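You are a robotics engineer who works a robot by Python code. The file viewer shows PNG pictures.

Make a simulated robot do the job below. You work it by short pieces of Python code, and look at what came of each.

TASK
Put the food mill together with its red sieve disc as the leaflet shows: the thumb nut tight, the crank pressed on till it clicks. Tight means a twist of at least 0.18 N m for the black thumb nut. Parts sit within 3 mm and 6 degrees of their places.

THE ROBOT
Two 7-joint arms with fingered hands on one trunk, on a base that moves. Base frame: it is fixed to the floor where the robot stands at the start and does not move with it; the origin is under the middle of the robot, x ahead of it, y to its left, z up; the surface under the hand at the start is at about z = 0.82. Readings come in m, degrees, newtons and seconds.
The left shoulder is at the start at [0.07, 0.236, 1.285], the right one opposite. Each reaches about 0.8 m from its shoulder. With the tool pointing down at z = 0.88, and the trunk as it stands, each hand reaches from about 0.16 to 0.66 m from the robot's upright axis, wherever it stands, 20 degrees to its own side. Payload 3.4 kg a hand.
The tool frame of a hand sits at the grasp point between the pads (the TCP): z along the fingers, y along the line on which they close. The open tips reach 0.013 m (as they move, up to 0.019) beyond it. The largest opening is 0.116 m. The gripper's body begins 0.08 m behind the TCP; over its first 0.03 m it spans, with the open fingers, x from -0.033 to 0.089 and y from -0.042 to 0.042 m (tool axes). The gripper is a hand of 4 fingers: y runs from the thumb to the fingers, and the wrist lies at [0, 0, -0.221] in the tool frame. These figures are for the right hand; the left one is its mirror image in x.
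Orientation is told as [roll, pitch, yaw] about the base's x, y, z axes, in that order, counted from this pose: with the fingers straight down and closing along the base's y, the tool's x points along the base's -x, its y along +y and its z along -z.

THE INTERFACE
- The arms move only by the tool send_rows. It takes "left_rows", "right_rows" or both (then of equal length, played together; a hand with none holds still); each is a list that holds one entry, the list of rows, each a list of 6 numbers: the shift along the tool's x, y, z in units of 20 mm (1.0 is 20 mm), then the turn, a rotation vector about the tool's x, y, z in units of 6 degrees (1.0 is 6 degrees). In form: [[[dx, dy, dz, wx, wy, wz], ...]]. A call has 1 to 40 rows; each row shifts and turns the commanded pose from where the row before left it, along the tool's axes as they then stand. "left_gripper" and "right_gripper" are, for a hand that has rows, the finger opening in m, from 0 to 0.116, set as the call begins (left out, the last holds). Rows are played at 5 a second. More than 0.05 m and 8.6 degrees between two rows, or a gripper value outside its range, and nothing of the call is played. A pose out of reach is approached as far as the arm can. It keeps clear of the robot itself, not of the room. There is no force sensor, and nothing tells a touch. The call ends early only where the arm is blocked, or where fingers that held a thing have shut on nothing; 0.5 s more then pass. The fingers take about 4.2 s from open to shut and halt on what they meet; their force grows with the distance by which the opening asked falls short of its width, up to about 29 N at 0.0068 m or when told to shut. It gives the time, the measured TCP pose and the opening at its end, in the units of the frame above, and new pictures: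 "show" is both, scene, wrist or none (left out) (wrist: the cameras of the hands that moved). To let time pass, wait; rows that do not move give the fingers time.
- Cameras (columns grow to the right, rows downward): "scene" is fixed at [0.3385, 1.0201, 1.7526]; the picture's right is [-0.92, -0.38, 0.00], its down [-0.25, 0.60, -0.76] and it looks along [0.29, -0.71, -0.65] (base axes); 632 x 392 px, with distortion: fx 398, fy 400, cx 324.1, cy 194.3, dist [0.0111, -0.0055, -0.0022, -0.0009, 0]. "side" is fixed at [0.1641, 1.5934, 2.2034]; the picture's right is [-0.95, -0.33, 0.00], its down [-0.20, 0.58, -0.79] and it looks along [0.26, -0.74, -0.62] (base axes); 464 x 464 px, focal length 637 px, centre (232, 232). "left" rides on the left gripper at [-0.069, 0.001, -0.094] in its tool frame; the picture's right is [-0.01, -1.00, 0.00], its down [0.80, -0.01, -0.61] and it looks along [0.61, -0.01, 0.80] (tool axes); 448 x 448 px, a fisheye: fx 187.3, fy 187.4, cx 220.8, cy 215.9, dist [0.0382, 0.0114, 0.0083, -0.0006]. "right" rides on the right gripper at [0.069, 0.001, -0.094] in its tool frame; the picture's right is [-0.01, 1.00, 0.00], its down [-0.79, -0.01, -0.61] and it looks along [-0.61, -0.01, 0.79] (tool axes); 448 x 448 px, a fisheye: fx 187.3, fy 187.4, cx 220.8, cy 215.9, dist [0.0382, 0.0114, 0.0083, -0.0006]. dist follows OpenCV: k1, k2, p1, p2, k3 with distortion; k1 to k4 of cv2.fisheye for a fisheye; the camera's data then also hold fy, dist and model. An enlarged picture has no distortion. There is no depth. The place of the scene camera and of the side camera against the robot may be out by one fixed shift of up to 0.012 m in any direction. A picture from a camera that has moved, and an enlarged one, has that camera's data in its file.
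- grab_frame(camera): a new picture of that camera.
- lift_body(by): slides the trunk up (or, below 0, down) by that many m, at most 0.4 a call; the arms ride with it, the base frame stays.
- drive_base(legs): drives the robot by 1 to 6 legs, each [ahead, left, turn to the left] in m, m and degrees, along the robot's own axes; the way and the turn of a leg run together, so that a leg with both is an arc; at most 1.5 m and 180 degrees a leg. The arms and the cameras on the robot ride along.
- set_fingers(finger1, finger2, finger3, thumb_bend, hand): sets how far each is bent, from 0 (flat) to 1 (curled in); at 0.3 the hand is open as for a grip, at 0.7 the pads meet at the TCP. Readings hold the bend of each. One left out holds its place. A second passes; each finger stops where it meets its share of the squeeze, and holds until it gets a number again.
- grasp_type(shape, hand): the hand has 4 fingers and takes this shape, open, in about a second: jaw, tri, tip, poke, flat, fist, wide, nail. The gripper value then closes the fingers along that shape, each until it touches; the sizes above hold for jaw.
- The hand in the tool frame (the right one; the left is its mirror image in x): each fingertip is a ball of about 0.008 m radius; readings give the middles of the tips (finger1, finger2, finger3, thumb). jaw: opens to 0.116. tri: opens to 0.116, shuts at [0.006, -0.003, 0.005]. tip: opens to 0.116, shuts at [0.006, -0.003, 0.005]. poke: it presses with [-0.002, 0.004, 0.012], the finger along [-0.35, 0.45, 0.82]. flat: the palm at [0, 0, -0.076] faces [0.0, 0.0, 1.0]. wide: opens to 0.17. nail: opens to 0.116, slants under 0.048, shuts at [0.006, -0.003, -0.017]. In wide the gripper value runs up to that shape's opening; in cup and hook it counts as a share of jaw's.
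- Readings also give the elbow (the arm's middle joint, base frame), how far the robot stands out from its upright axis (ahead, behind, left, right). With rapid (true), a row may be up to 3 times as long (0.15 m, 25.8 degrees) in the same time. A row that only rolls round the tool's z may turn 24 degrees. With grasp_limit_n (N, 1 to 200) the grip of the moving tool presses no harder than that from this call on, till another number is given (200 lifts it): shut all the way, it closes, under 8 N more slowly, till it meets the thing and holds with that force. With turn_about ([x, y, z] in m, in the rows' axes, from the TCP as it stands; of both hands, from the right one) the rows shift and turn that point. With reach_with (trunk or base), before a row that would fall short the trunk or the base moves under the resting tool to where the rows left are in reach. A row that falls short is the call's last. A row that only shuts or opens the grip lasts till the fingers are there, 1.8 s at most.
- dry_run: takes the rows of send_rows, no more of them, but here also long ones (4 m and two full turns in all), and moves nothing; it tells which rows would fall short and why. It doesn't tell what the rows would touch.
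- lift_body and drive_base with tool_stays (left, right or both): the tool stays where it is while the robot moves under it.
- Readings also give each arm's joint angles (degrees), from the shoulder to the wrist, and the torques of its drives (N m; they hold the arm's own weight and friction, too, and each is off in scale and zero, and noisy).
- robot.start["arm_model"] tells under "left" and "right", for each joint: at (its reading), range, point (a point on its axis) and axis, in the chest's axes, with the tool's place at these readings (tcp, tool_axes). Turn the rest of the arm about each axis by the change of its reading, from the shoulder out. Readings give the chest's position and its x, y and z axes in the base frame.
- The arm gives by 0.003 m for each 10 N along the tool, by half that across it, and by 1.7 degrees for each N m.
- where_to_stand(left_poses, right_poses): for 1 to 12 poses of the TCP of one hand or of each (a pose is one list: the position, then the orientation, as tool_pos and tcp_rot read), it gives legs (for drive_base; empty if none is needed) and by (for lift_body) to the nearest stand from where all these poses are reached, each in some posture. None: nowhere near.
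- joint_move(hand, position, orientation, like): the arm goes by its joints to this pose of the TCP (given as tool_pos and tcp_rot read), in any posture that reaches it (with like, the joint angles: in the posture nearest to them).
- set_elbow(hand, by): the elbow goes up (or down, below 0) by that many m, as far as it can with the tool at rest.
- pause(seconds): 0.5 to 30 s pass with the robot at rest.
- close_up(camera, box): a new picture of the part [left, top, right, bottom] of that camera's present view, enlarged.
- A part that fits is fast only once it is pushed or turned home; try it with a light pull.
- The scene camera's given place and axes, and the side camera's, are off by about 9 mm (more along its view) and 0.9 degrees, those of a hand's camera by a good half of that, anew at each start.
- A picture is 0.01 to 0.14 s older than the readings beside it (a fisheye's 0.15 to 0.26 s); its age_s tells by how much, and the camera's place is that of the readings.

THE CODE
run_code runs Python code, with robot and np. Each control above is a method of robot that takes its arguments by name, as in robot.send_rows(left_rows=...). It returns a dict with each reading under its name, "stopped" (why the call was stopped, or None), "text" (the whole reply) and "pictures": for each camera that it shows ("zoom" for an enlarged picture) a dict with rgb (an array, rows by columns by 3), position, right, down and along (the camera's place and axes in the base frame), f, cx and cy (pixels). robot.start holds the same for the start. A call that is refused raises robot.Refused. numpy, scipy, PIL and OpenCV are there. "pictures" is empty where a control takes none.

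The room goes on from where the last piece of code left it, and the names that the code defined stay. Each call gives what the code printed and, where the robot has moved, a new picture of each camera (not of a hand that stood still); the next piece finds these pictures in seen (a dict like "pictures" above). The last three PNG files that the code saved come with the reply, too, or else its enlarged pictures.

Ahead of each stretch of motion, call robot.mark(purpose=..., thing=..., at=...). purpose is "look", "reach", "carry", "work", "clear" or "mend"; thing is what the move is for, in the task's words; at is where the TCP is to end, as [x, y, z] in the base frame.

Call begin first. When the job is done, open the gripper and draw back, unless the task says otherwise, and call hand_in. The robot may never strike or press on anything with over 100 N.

Request:
begin()

```text
The code runs in /workdir/runs/start0.
t: 0.0
left_tool_pos: [0.3204, 0.4913, 1.1585]
left_tcp_rot: [-0.1, 0.1, 0.0]
left_opening: 0.1161
left_shape: jaw
left_bend: [0.3, 0.3, 0.3, 0.3]
left_fingertips: [[-0.0186, 0.0659, 0.0052], [0.0184, 0.0659, 0.0051], [0.0188, -0.0666, 0.0052], [-0.0199, -0.0662, 0.0052]]
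left_joint angles: [44.4, 116.4, -40.1, 113.0, -70.2, 89.3, -85.0]
left_joint torques: [3.14, 7.56, 3.91, -3.05, 0.04, -0.04, -0.01]
left_elbow: [0.0114, 0.4893, 1.3762]
right_tool_pos: [0.5305, -0.206, 1.233]
right_tcp_rot: [0.0, 0.1, 0.0]
right_opening: 0.1155
right_shape: jaw
right_bend: [0.3, 0.3, 0.3, 0.3]
right_fingertips: [[0.0185, 0.0666, 0.0053], [-0.0188, 0.0668, 0.005], [-0.0192, -0.0664, 0.0045], [0.0192, -0.0648, 0.0054]]
right_joint angles: [106.4, 36.8, -83.7, 76.5, -80.6, 108.5, 131.9]
right_joint torques: [14.35, -0.25, 5.4, -0.86, -0.01, 0.04, 0.07]
right_elbow: [0.2947, -0.3769, 1.3528]
trunk travel left (down, up): [-0.792, 0.148]
robot x, y, heading: [0.0005, 0.0002, 0.1]
stands out: [0.58, 0.263, 0.567, 0.444]
chest position: [0.0018, 0.0013, 1.2844]
chest axes: [[1.0, 0.0, -0.0021], [0.0, 1.0, -0.0009], [0.0021, 0.0009, 1.0]]
at 0 s; pictures: scene, right, left, side
```

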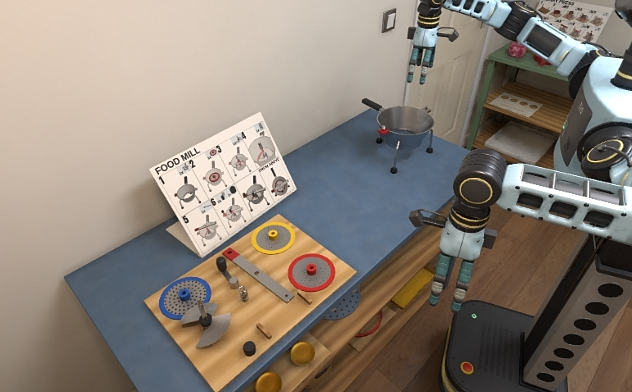

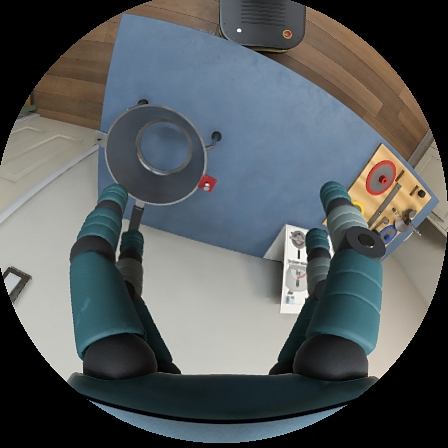

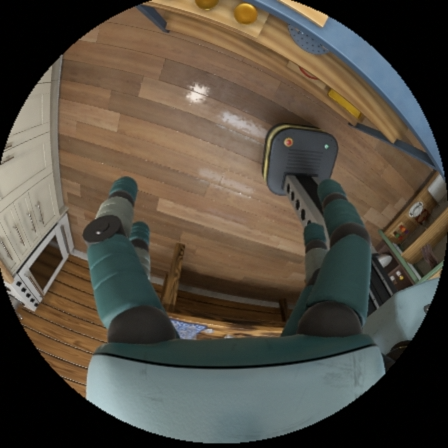

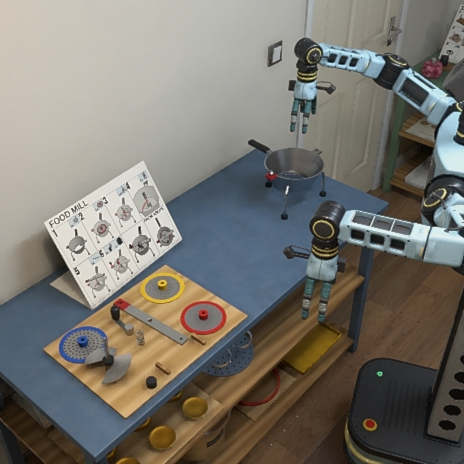

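```python
from PIL import Image
import cv2
def save(p,name): Image.fromarray(p['rgb']).save(name)
r=robot.close_up(camera='side',box=[40,155,190,310]); 
print(r.keys()); z=r['pictures']['zoom']; print({k:(v if k!='rgb' else v.shape) for k,v in z.items()})
save(z,'a.png')
r=robot.close_up(camera='scene',box=[145,105,300,260]); save(r['pictures']['zoom'],'b.png')
r=robot.close_up(camera='side',box=[40,255,250,425]); save(r['pictures']['zoom'],'c.png')
print(robot.start.keys())
print(robot.start['arm_model'])
for k,p in robot.start['pictures'].items(): print(k,{k:(v if k!='rgb' else v.shape) for k,v in p.items()})
```

```text
dict_keys(['stopped', 'text', '2.99 times; it has an f, cx and cy of its own', 'pictures'])
{'position': array([0.1641, 1.5934, 2.2034]), 'right': array([-0.9453, -0.3263,  0.    ]), 'down': array([-0.2016,  0.5841, -0.7862]), 'along': array([ 0.2565, -0.7432, -0.6179]), 'f': 1908.1, 'cx': 582.2, 'cy': 230.5, 'age_s': 0.025, 'rgb': (464, 464, 3)}
dict_keys(['stopped', 'text', 't', 'left_tool_pos', 'left_tcp_rot', 'left_opening', 'left_shape', 'left_bend', 'left_fingertips', 'left_joint angles', 'left_joint torques', 'left_elbow', 'right_tool_pos', 'right_tcp_rot', 'right_opening', 'right_shape', 'right_bend', 'right_fingertips', 'right_joint angles', 'right_joint torques', 'right_elbow', 'trunk travel left (down, up)', 'robot x, y, heading', 'stands out', 'chest position', 'chest axes', 'pictures', 'arm_model'])
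{'left': {'at': [44.39, 116.36, -40.09, 113.03, -70.16, 89.31, -85.02], 'range': [[-66.0, 170.0], [-23.0, 147.0], [-147.0, 147.0], [2.0, 144.0], [-164.0, 164.0], [-115.0, 115.0], [-172.0, 172.0]], 'point': [[0.0673, 0.1681, 0.0004], [0.0673, 0.235, 0.0004], [0.0417, 0.3085, 0.0265], [0.0094, 0.4881, 0.0908], [0.1085, 0.5065, 0.0997], [0.3141, 0.4885, 0.0979], [0.3143, 0.4885, 0.0429]], 'axis': [[0.0, -1.0, -0.0009], [0.7131, -0.0006, 0.7011], [0.3113, -0.8957, -0.3174], [0.0213, 0.3405, -0.94], [-0.9961, 0.0874, 0.0091], [0.0874, 0.9962, 0.0017], [-0.0031, -0.0014, 1.0]], 'slides': [False, False, False, False, False, False, False], 'tcp': [0.3148, 0.4888, -0.1236], 'tool_axes': [[-1.0, 0.0006, -0.0031], [0.0006, 1.0, 0.0014], [0.0031, 0.0014, -1.0]]}, 'right': {'at': [106.37, 36.85, -83.71, 76.52, -80.6, 108.5, 131.92], 'range': [[-66.0, 170.0], [-23.0, 147.0], [-147.0, 147.0], [2.0, 144.0], [-164.0, 164.0], [-115.0, 115.0], [-172.0, 172.0]], 'point': [[0.0673, -0.1703, 0.0001], [0.0673, -0.2372, 0.0], [0.1302, -0.2864, 0.0186], [0.2926, -0.3785, 0.0699], [0.3788, -0.339, 0.1055], [0.5242, -0.2083, 0.1716], [0.5244, -0.2082, 0.1166]], 'axis': [[0.0, -1.0, -0.0009], [0.2839, 0.0008, -0.9589], [0.7673, -0.5999, 0.2266], [-0.3452, -0.0885, 0.9344], [0.7045, 0.6334, 0.3203], [-0.6682, 0.744, -0.0015], [0.0033, 0.0009, -1.0]], 'slides': [False, False, False, False, False, False, False], 'tcp': [0.5249, -0.2081, -0.0498], 'tool_axes': [[-1.0, -0.0001, -0.0033], [-0.0001, 1.0, 0.0009], [0.0033, 0.0009, -1.0]]}}
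scene {'position': array([0.3385, 1.0201, 1.7526]), 'right': array([-0.9244, -0.3814,  0.    ]), 'down': array([-0.2462,  0.5967, -0.7637]), 'along': array([ 0.2913, -0.706 , -0.6455]), 'f': 398.0, 'cx': 324.1, 'cy': 194.3, 'fy': 400.0, 'dist': array([ 0.0111, -0.0055, -0.0022, -0.0009,  0.    ]), 'model': 'radial', 'age_s': 0.049, 'rgb': (392, 632, 3)}
right {'position': array([ 0.4614, -0.2058,  1.3269]), 'right': array([ 0.0106,  1.    , -0.0011]), 'down': array([ 0.7961, -0.0077,  0.6051]), 'along': array([ 0.6051, -0.0074, -0.7962]), 'f': 187.3, 'cx': 220.8, 'cy': 215.9, 'fy': 187.4, 'dist': array([ 0.0382,  0.0114,  0.0083, -0.0006]), 'model': 'fisheye', 'age_s': 0.236, 'rgb': (448, 448, 3)}
left {'position': array([0.3897, 0.4908, 1.2521]), 'right': array([ 0.0091, -1.    ,  0.0013]), 'down': array([-0.7939, -0.0065,  0.6081]), 'along': array([-0.608 , -0.0066, -0.7939]), 'f': 187.3, 'cx': 220.8, 'cy': 215.9, 'fy': 187.4, 'dist': array([ 0.0382,  0.0114,  0.0083, -0.0006]), 'model': 'fisheye', 'age_s': 0.184, 'rgb': (448, 448, 3)}
side {'position': array([0.1641, 1.5934, 2.2034]), 'right': array([-0.9453, -0.3263,  0.    ]), 'down': array([-0.2016,  0.5841, -0.7862]), 'along': array([ 0.2565, -0.7432, -0.6179]), 'f': 637.4, 'cx': 232.0, 'cy': 232.0, 'age_s': 0.025, 'rgb': (464, 464, 3)}
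at 0 s; pictures: a.png, b.png, c.png
```

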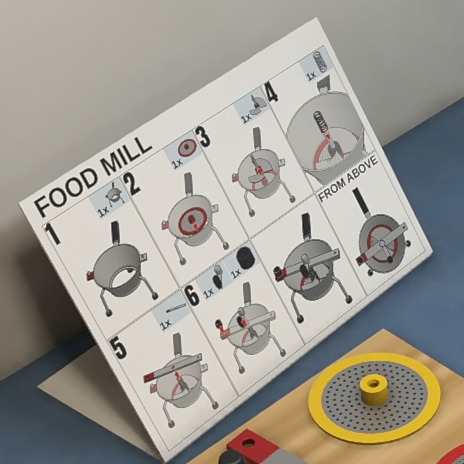

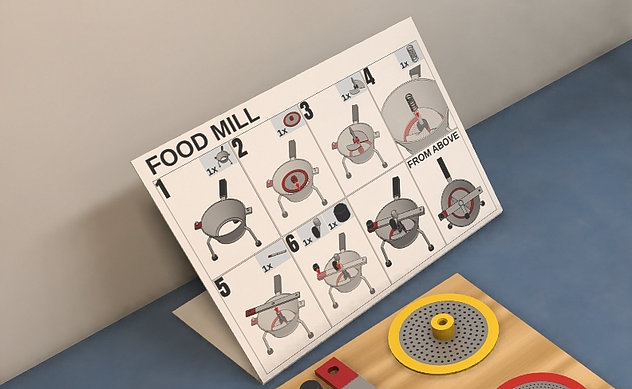

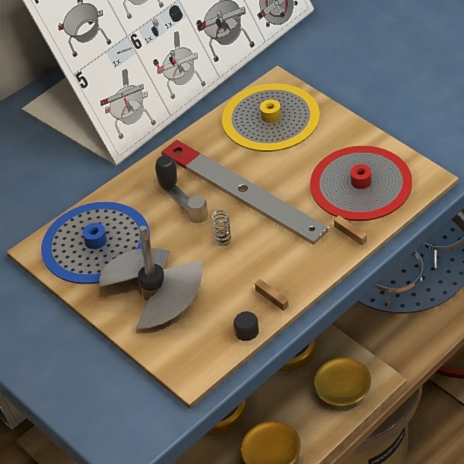

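```python
def zoom(cam,box,name=None,up=1):
    z=robot.close_up(camera=cam,box=[float(b) for b in box])['pictures']['zoom']
    if name:
        im=Image.fromarray(z['rgb'])
        if up!=1: im=im.resize((int(im.width*up),int(im.height*up)),Image.BICUBIC)
        im.save(name)
    return z
z=zoom('side',[55,195,120,260],'a.png',2)
z=zoom('side',[103,163,168,228],'b.png',2)
z=zoom('side',[72,230,142,300],'c.png',2)
```

```text
at 0 s; pictures: a.png, b.png, c.png
```

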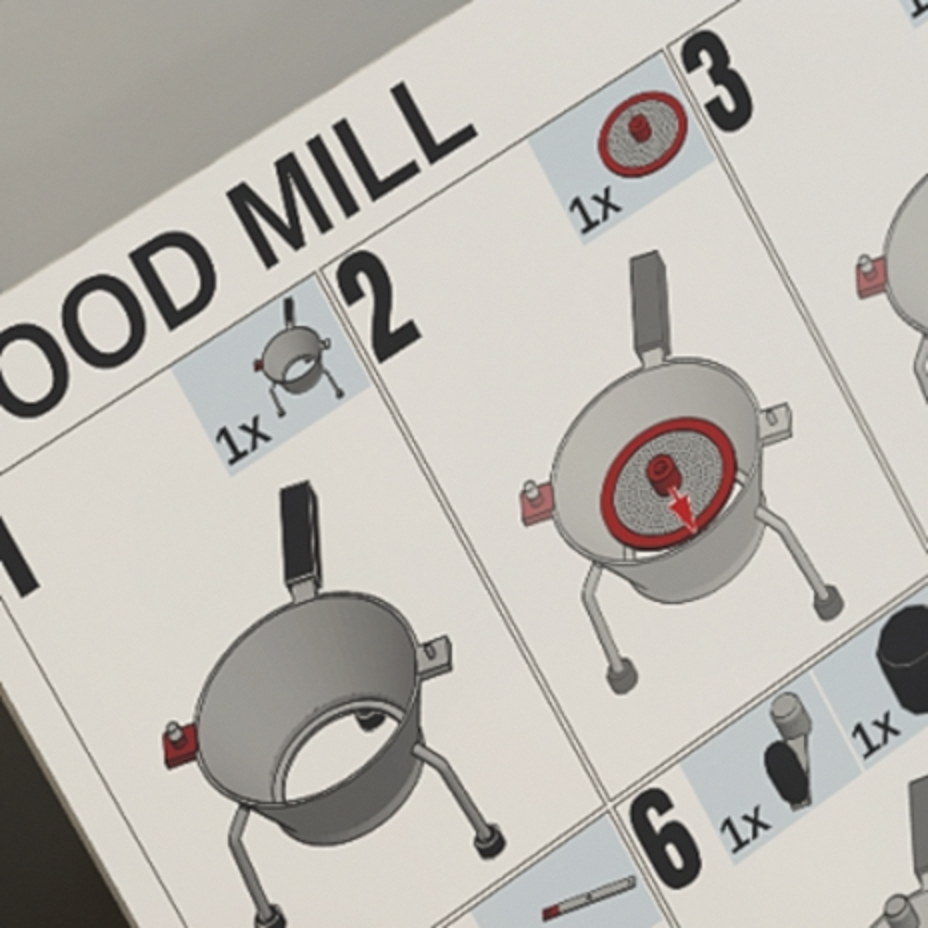

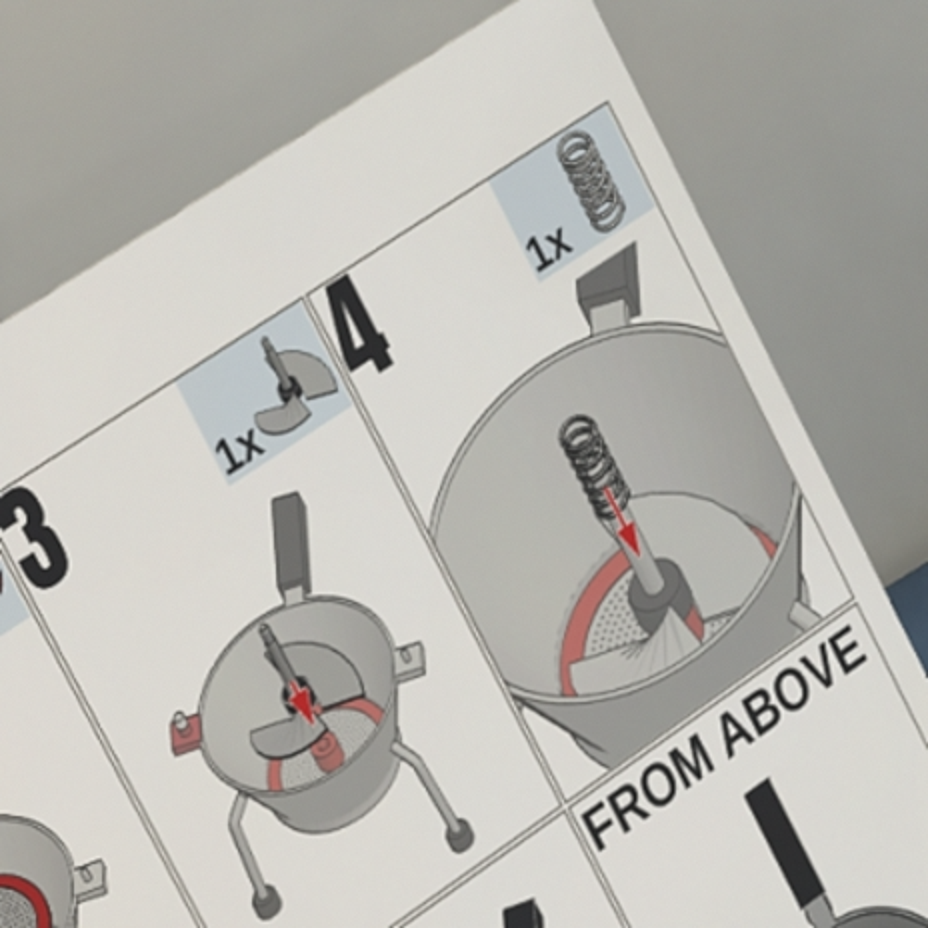

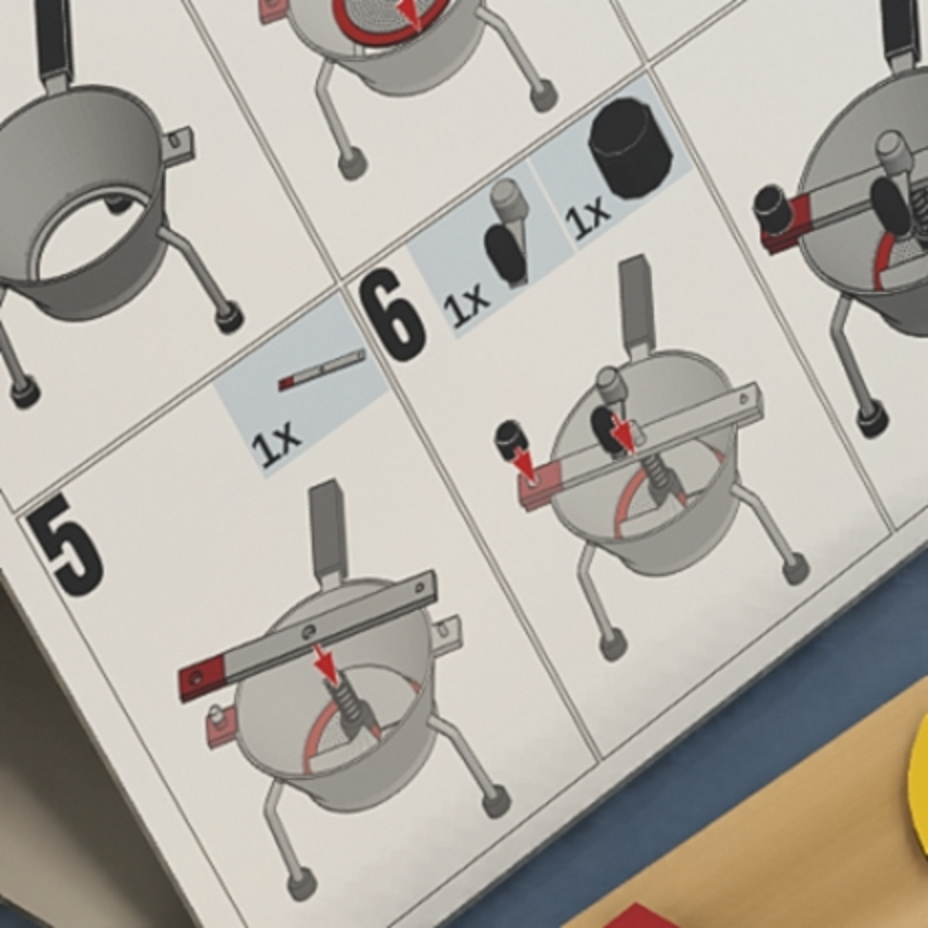

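```python
z=zoom('side',[120,205,185,270],'a.png',2)
z=zoom('side',[243,132,335,224],'b.png',2)
z=zoom('scene',[350,92,455,178],'c.png',2)
```

```text
at 0 s; pictures: a.png, b.png, c.png
```

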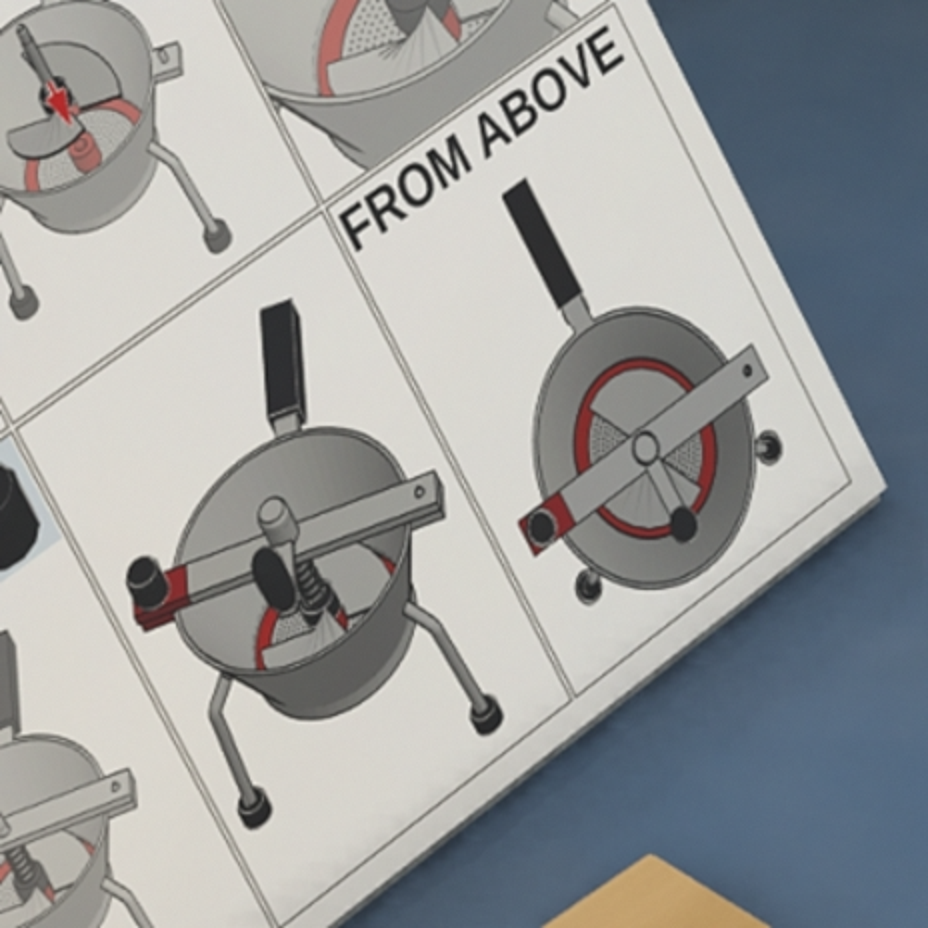

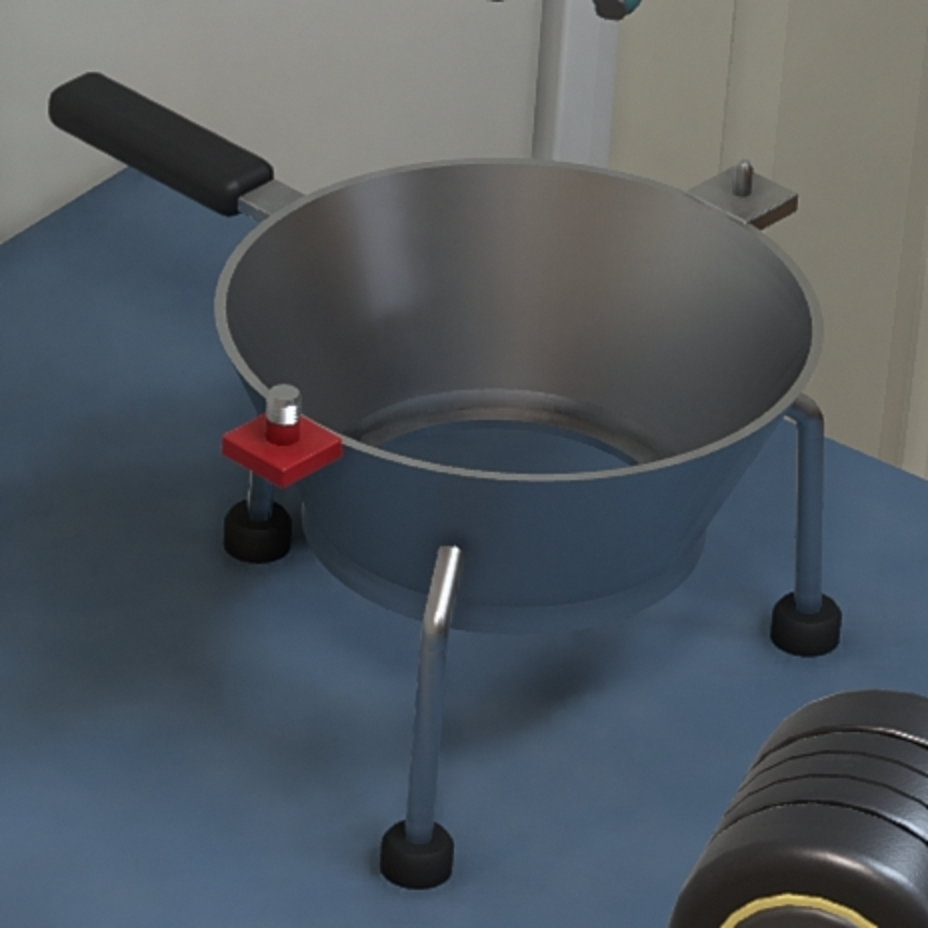

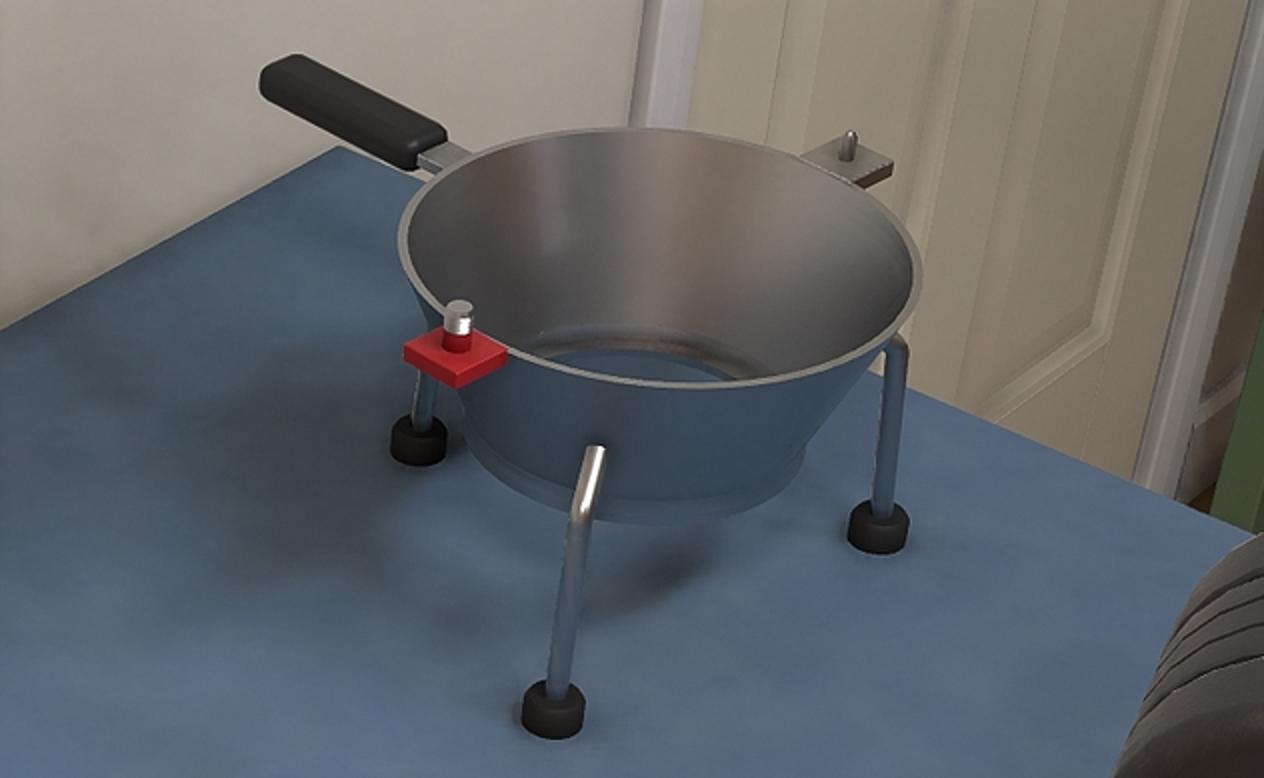

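```python
z=zoom('scene',[155,280,260,356],'a.png',2)
z=zoom('scene',[205,240,310,310],'b.png',2)
z=zoom('scene',[225,295,330,365],'c.png',2)
```

```text
at 0 s; pictures: a.png, b.png, c.png
```

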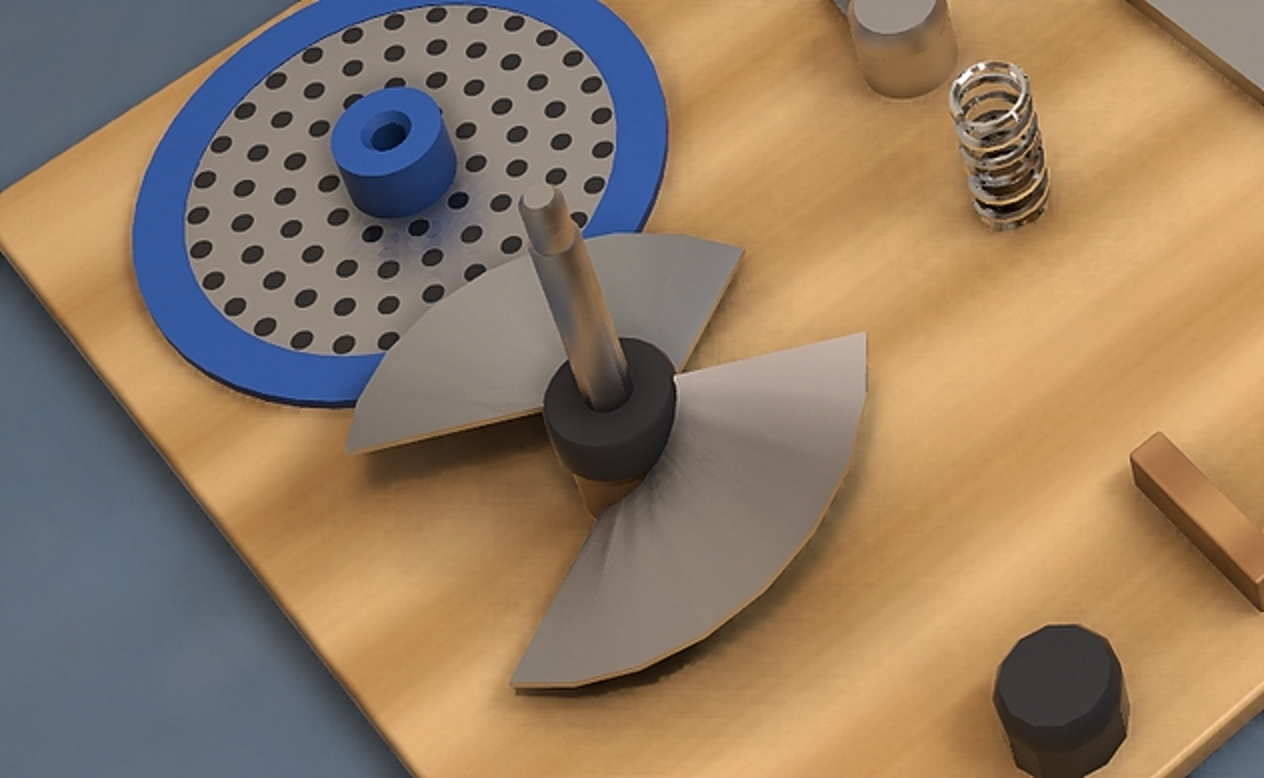

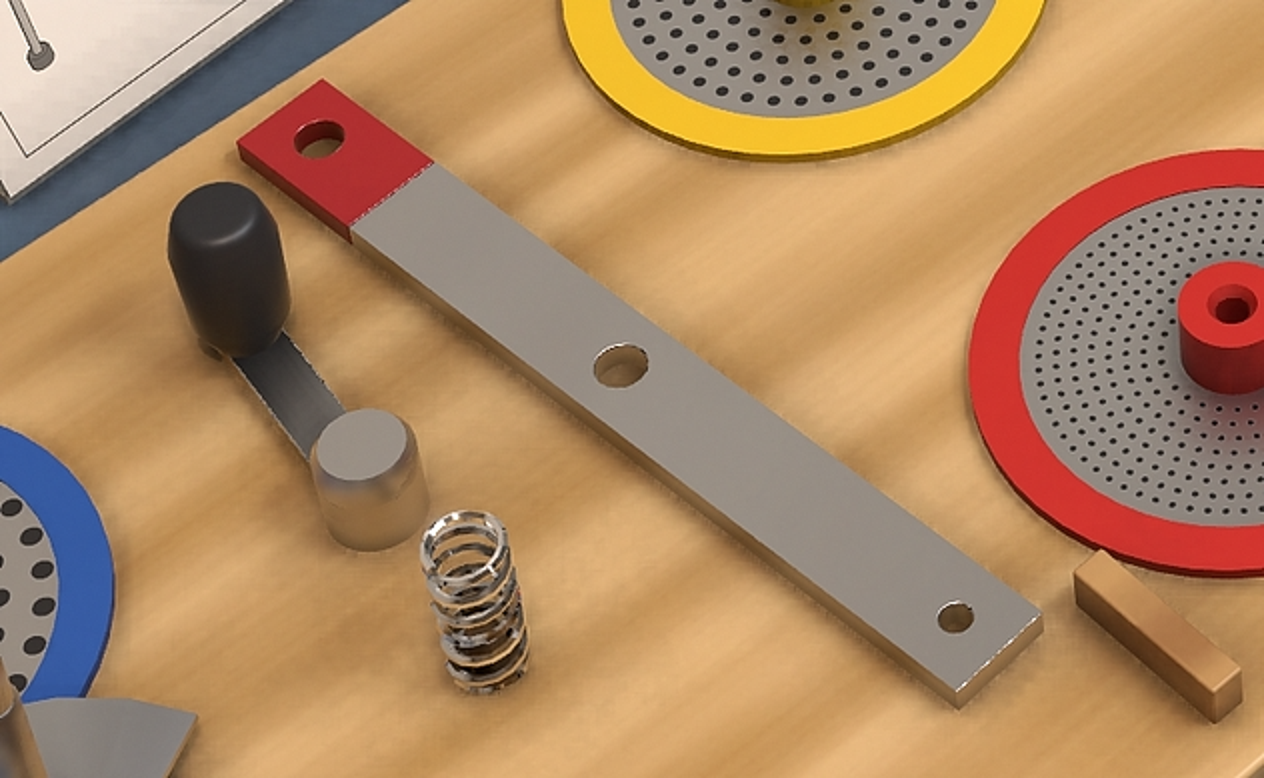

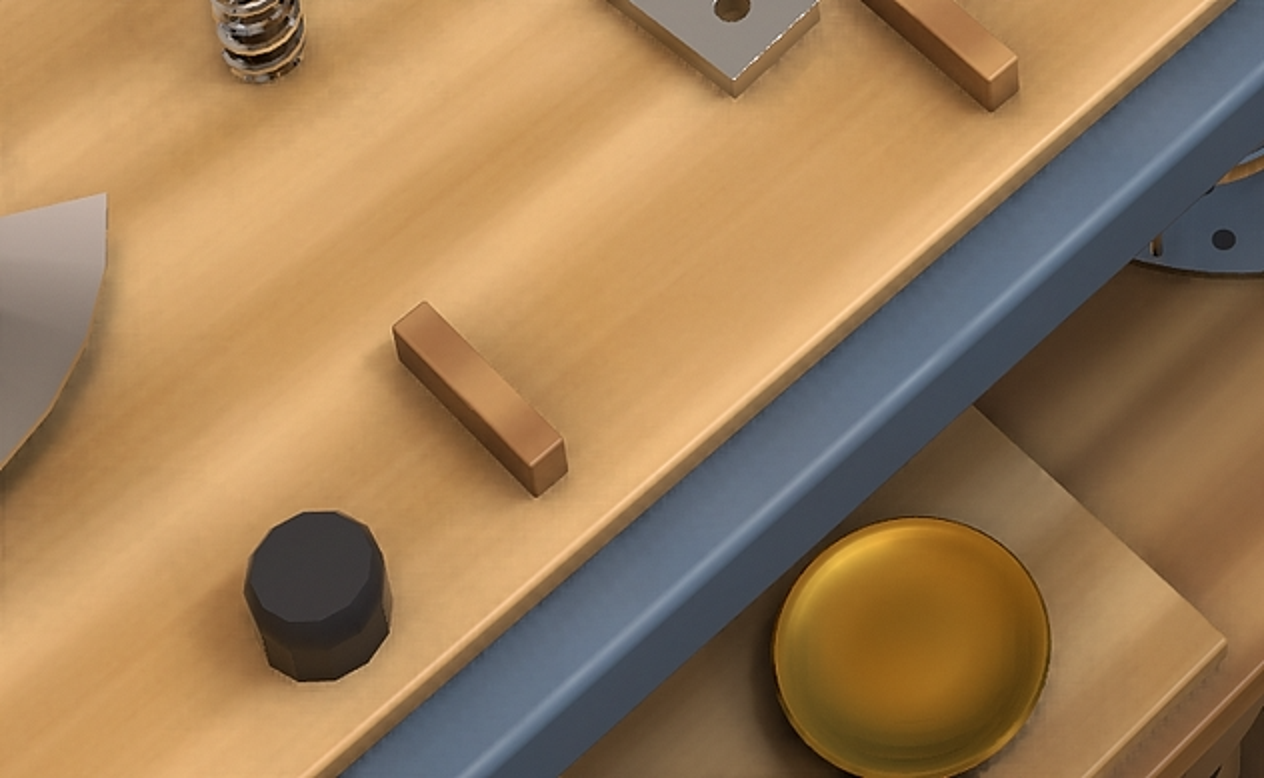

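```python
z=zoom('side',[75,310,155,390],'a.png',2)
z=zoom('side',[150,290,230,370],'b.png',2)
z=zoom('right',[90,85,230,225],'c.png',2)
print({k:(v if k!='rgb' else v.shape) for k,v in z.items()})
```

```text
{'position': array([ 0.4614, -0.2058,  1.3269]), 'right': array([ 0.0106,  1.    , -0.0011]), 'down': array([ 0.7961, -0.0077,  0.6051]), 'along': array([ 0.6051, -0.0074, -0.7962]), 'f': 435.1, 'cx': 422.8, 'cy': 423.1, 'age_s': 0.236, 'rgb': (448, 448, 3)}
at 0 s; pictures: a.png, b.png, c.png
```

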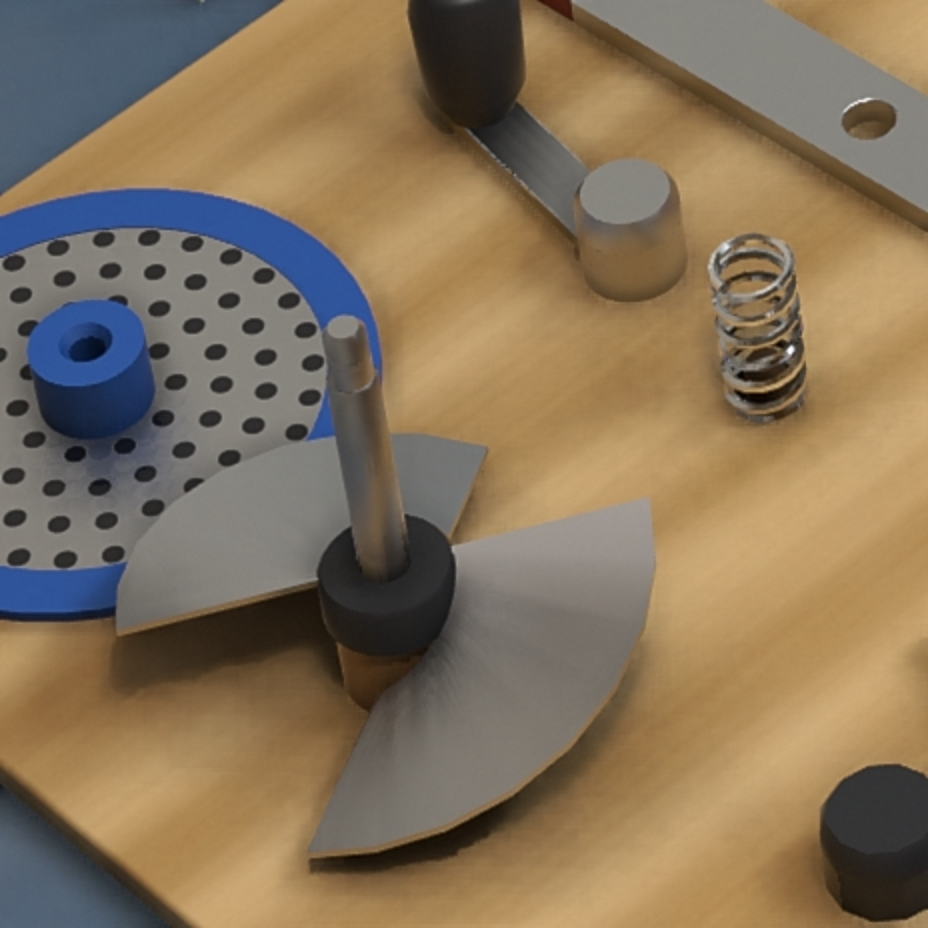

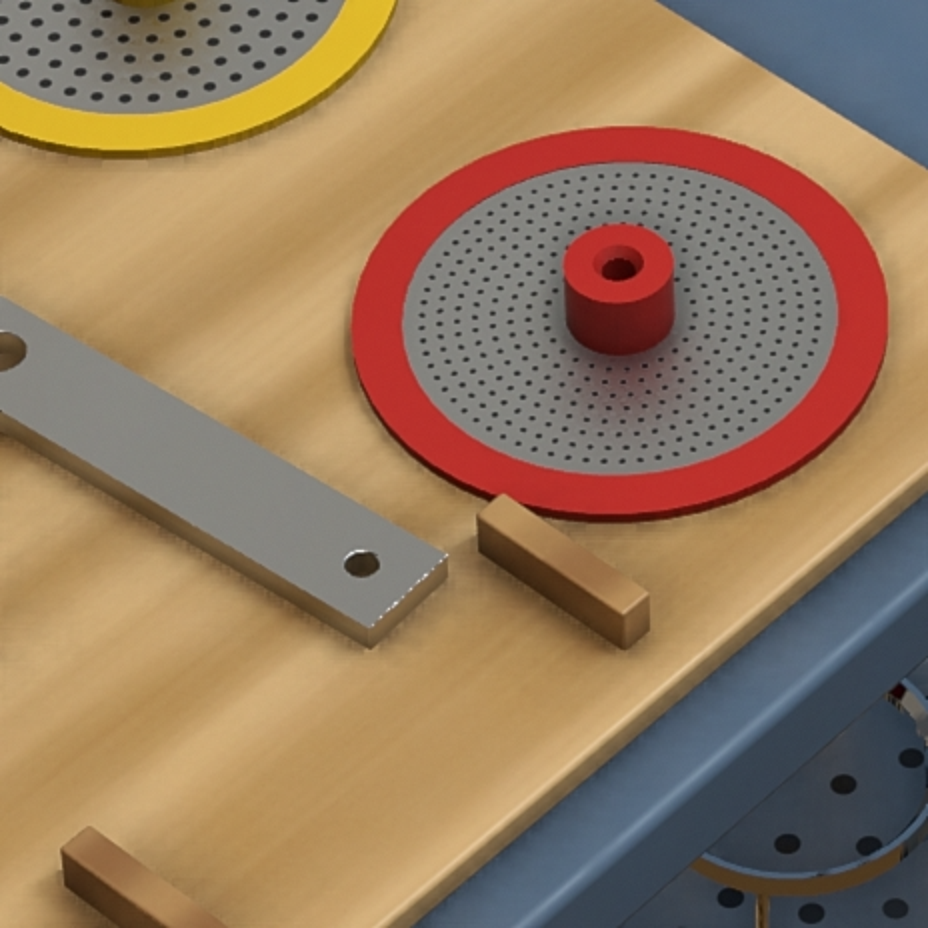

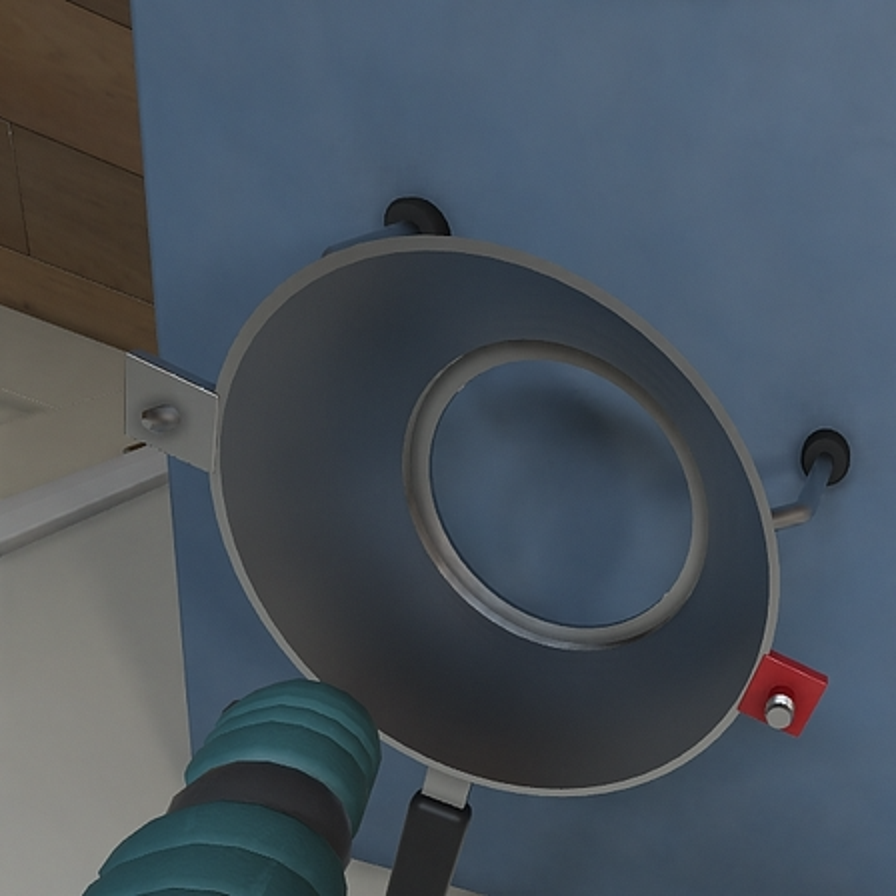

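```python
from scipy.spatial.transform import Rotation as Rot
from scipy.optimize import least_squares
def camR(p): return np.stack([p['right'],p['down'],p['along']],1)  # cam->base
def orth(R):
    u,s,vt=np.linalg.svd(R); return u@vt
def dircam(p,u,v):
    m=p.get('model',None)
    K=np.array([[p['f'],0,p['cx']],[0,p.get('fy',p['f']),p['cy']],[0,0,1.]])
    pt=np.array([[[u,v]]],float)
    if m=='fisheye':
        x=(u-p['cx'])/p['f']; y=(v-p['cy'])/p['fy']; td=np.hypot(x,y); k=p['dist']; th=td
        for i in range(20):
            f=th*(1+k[0]*th**2+k[1]*th**4+k[2]*th**6+k[3]*th**8)-td
            df=1+3*k[0]*th**2+5*k[1]*th**4+7*k[2]*th**6+9*k[3]*th**8
            th-=f/df
        s=np.sin(th)/max(td,1e-9); return np.array([x*s,y*s,np.cos(th)])
    elif m=='radial':
        x,y=cv2.undistortPoints(pt,K,np.array(p['dist']))[0,0]
    else:
        x=(u-p['cx'])/p['f']; y=(v-p['cy'])/p['f']
    d=np.array([x,y,1.]); return d/np.linalg.norm(d)
def ray(p,u,v): return np.array(p['position']),orth(camR(p))@dircam(p,u,v)
def onz(p,u,v,z):
    o,d=ray(p,u,v); return o+d*(z-o[2])/d[2]
def tri(rays):
    A=np.zeros((3,3));b=np.zeros(3)
    for o,d in rays:
        M=np.eye(3)-np.outer(d,d);A+=M;b+=M@o
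    X=np.linalg.solve(A,b); return X,[np.linalg.norm(np.cross(X-o,d)) for o,d in rays]
np.set_printoptions(precision=4,suppress=True,linewidth=150)
P0=robot.start['pictures']
for n,(a,b,c) in dict(stud=((383.5,127.5),(271.2,171),(207,186)),red=((311,267),(203,313),(384,181)),nut=((249.5,346),(151,380),(421,193))).items():
    print(n,tri([ray(P0['scene'],*a),ray(P0['side'],*b),ray(P0['right'],*c)]))
for n,a in dict(c1=(144,300),c2=(279,214),c3=(356,272),t1=(64,276),spring=(245,298),crankhub=(234,285),knob=(222,270),pad=(207,324),barred=(231,253),barend=(285,295),leaf1=(201,257),leaf2=(296,190)).items():
    print(n,onz(P0['scene'],*a,0.83))
def crop(z,box,name,up=4):
    im=Image.fromarray(z['rgb']).crop(box); im=im.resize((im.width*up,im.height*up),Image.BICUBIC); im.save(name)
z=zoom('scene',[188,295,214,315],'a.png',1); print(z['f'])
z=zoom('side',[95,332,115,352],'b.png',1); print(z['f'])
z=zoom('right',[350,135,447,250],'c.png',2); print(z['f'])
```

```text
stud (array([ 0.6361, -0.2348,  0.9961]), [np.float64(0.014277528079570055), np.float64(0.013391852565562558), np.float64(0.0015392237603876662)])
red (array([0.6694, 0.3564, 0.8542]), [np.float64(0.015078527314930652), np.float64(0.011927142469954858), np.float64(0.004035792712715857)])
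nut (array([0.7105, 0.6304, 0.8484]), [np.float64(0.0140428200154176), np.float64(0.012749155644017922), np.float64(0.0018330297722173284)])
c1 [1.039  0.6105 0.83  ]
c2 [0.8569 0.1647 0.83  ]
c3 [0.5352 0.299  0.83  ]
t1 [1.3077 0.6334 0.83  ]
spring [0.788  0.5001 0.83  ]
crankhub [0.8394 0.4743 0.83  ]
knob [0.9008 0.4418 0.83  ]
pad [0.8374 0.6065 0.83  ]
barred [0.9123 0.3756 0.83  ]
barend [0.6909 0.4495 0.83  ]
leaf1 [0.9873 0.4238 0.83  ]
leaf2 [0.8585 0.0278 0.83  ]
6232.8
10198.6
104.4
at 0 s; pictures: a.png, b.png, c.png
```

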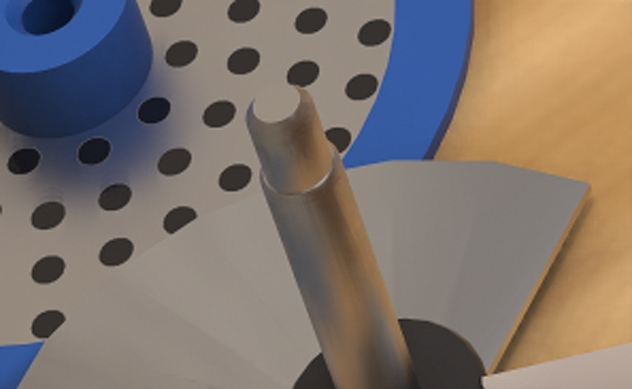

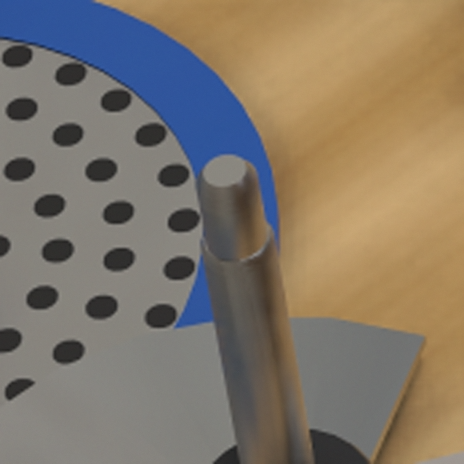

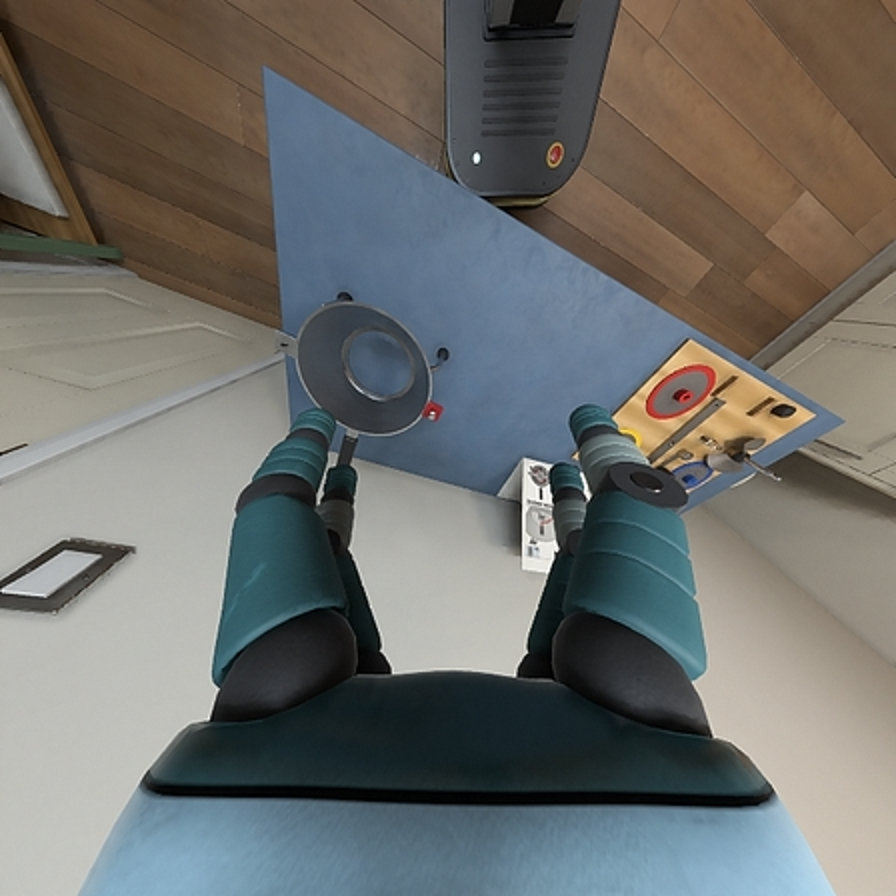

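```python
z=zoom('side',[200,200,464,464],'a.png',2)
z=zoom('left',[120,0,400,280],'b.png',2); zl=z; print(z['f'],z['cx'],z['cy'])
z=zoom('side',[275,215,375,325],'c.png',2)
zr=zoom('right',[350,135,447,250])
for n,a,h in [('tc1',(263,66),.82),('tc2',(845,420),.82),('base front',(510,207),.15),('basel',(590,160),.2),('baser',(445,160),.2),('backedge',(400,475),.82),('backedge',(480,493),.82)]:
    print(n,onz(zr,a[0]/2,a[1]/2,h))
print(robot.where_to_stand(right_poses=[[0.66,0.35,0.86,0,0,0],[0.83,0.62,0.92,0,0,0],[0.84,0.47,0.85,0,0,0]])['text'])
print(robot.where_to_stand(left_poses=[[0.66,0.35,0.86,0,0,0],[0.83,0.62,0.92,0,0,0],[0.84,0.47,0.85,0,0,0]])['text'])
print(robot.where_to_stand(left_poses=[[0.59,-0.36,0.95,0,0,0],[0.59,-0.36,1.1,0,0,0]])['text'])
print(robot.where_to_stand(right_poses=[[0.59,-0.36,0.95,0,0,0],[0.59,-0.36,1.1,0,0,0]])['text'])
```

```text
104.4 223.8 223.8
tc1 [ 0.2323 -0.4397  0.82  ]
tc2 [0.7615 0.8889 0.82  ]
base front [0.2178 0.0309 0.15  ]
basel [0.1267 0.2678 0.2   ]
baser [ 0.1214 -0.2121  0.2   ]
backedge [ 0.9617 -0.373   0.82  ]
backedge [ 1.056  -0.0944  0.82  ]
legs: [[0.375, 0.6, 0.0]]
by: -0.1
legs: [[0.225, 0.3, 0.0], [0.0, 0.0, -30.0]]
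by: -0.1
legs: [[0.075, -0.075, 0.0], [0.0, 0.0, -60.0]]
by: 0.0
legs: [[0.075, -0.075, 0.0]]
by: 0.0
at 0 s; pictures: scene, side, a.png, b.png, c.png
```

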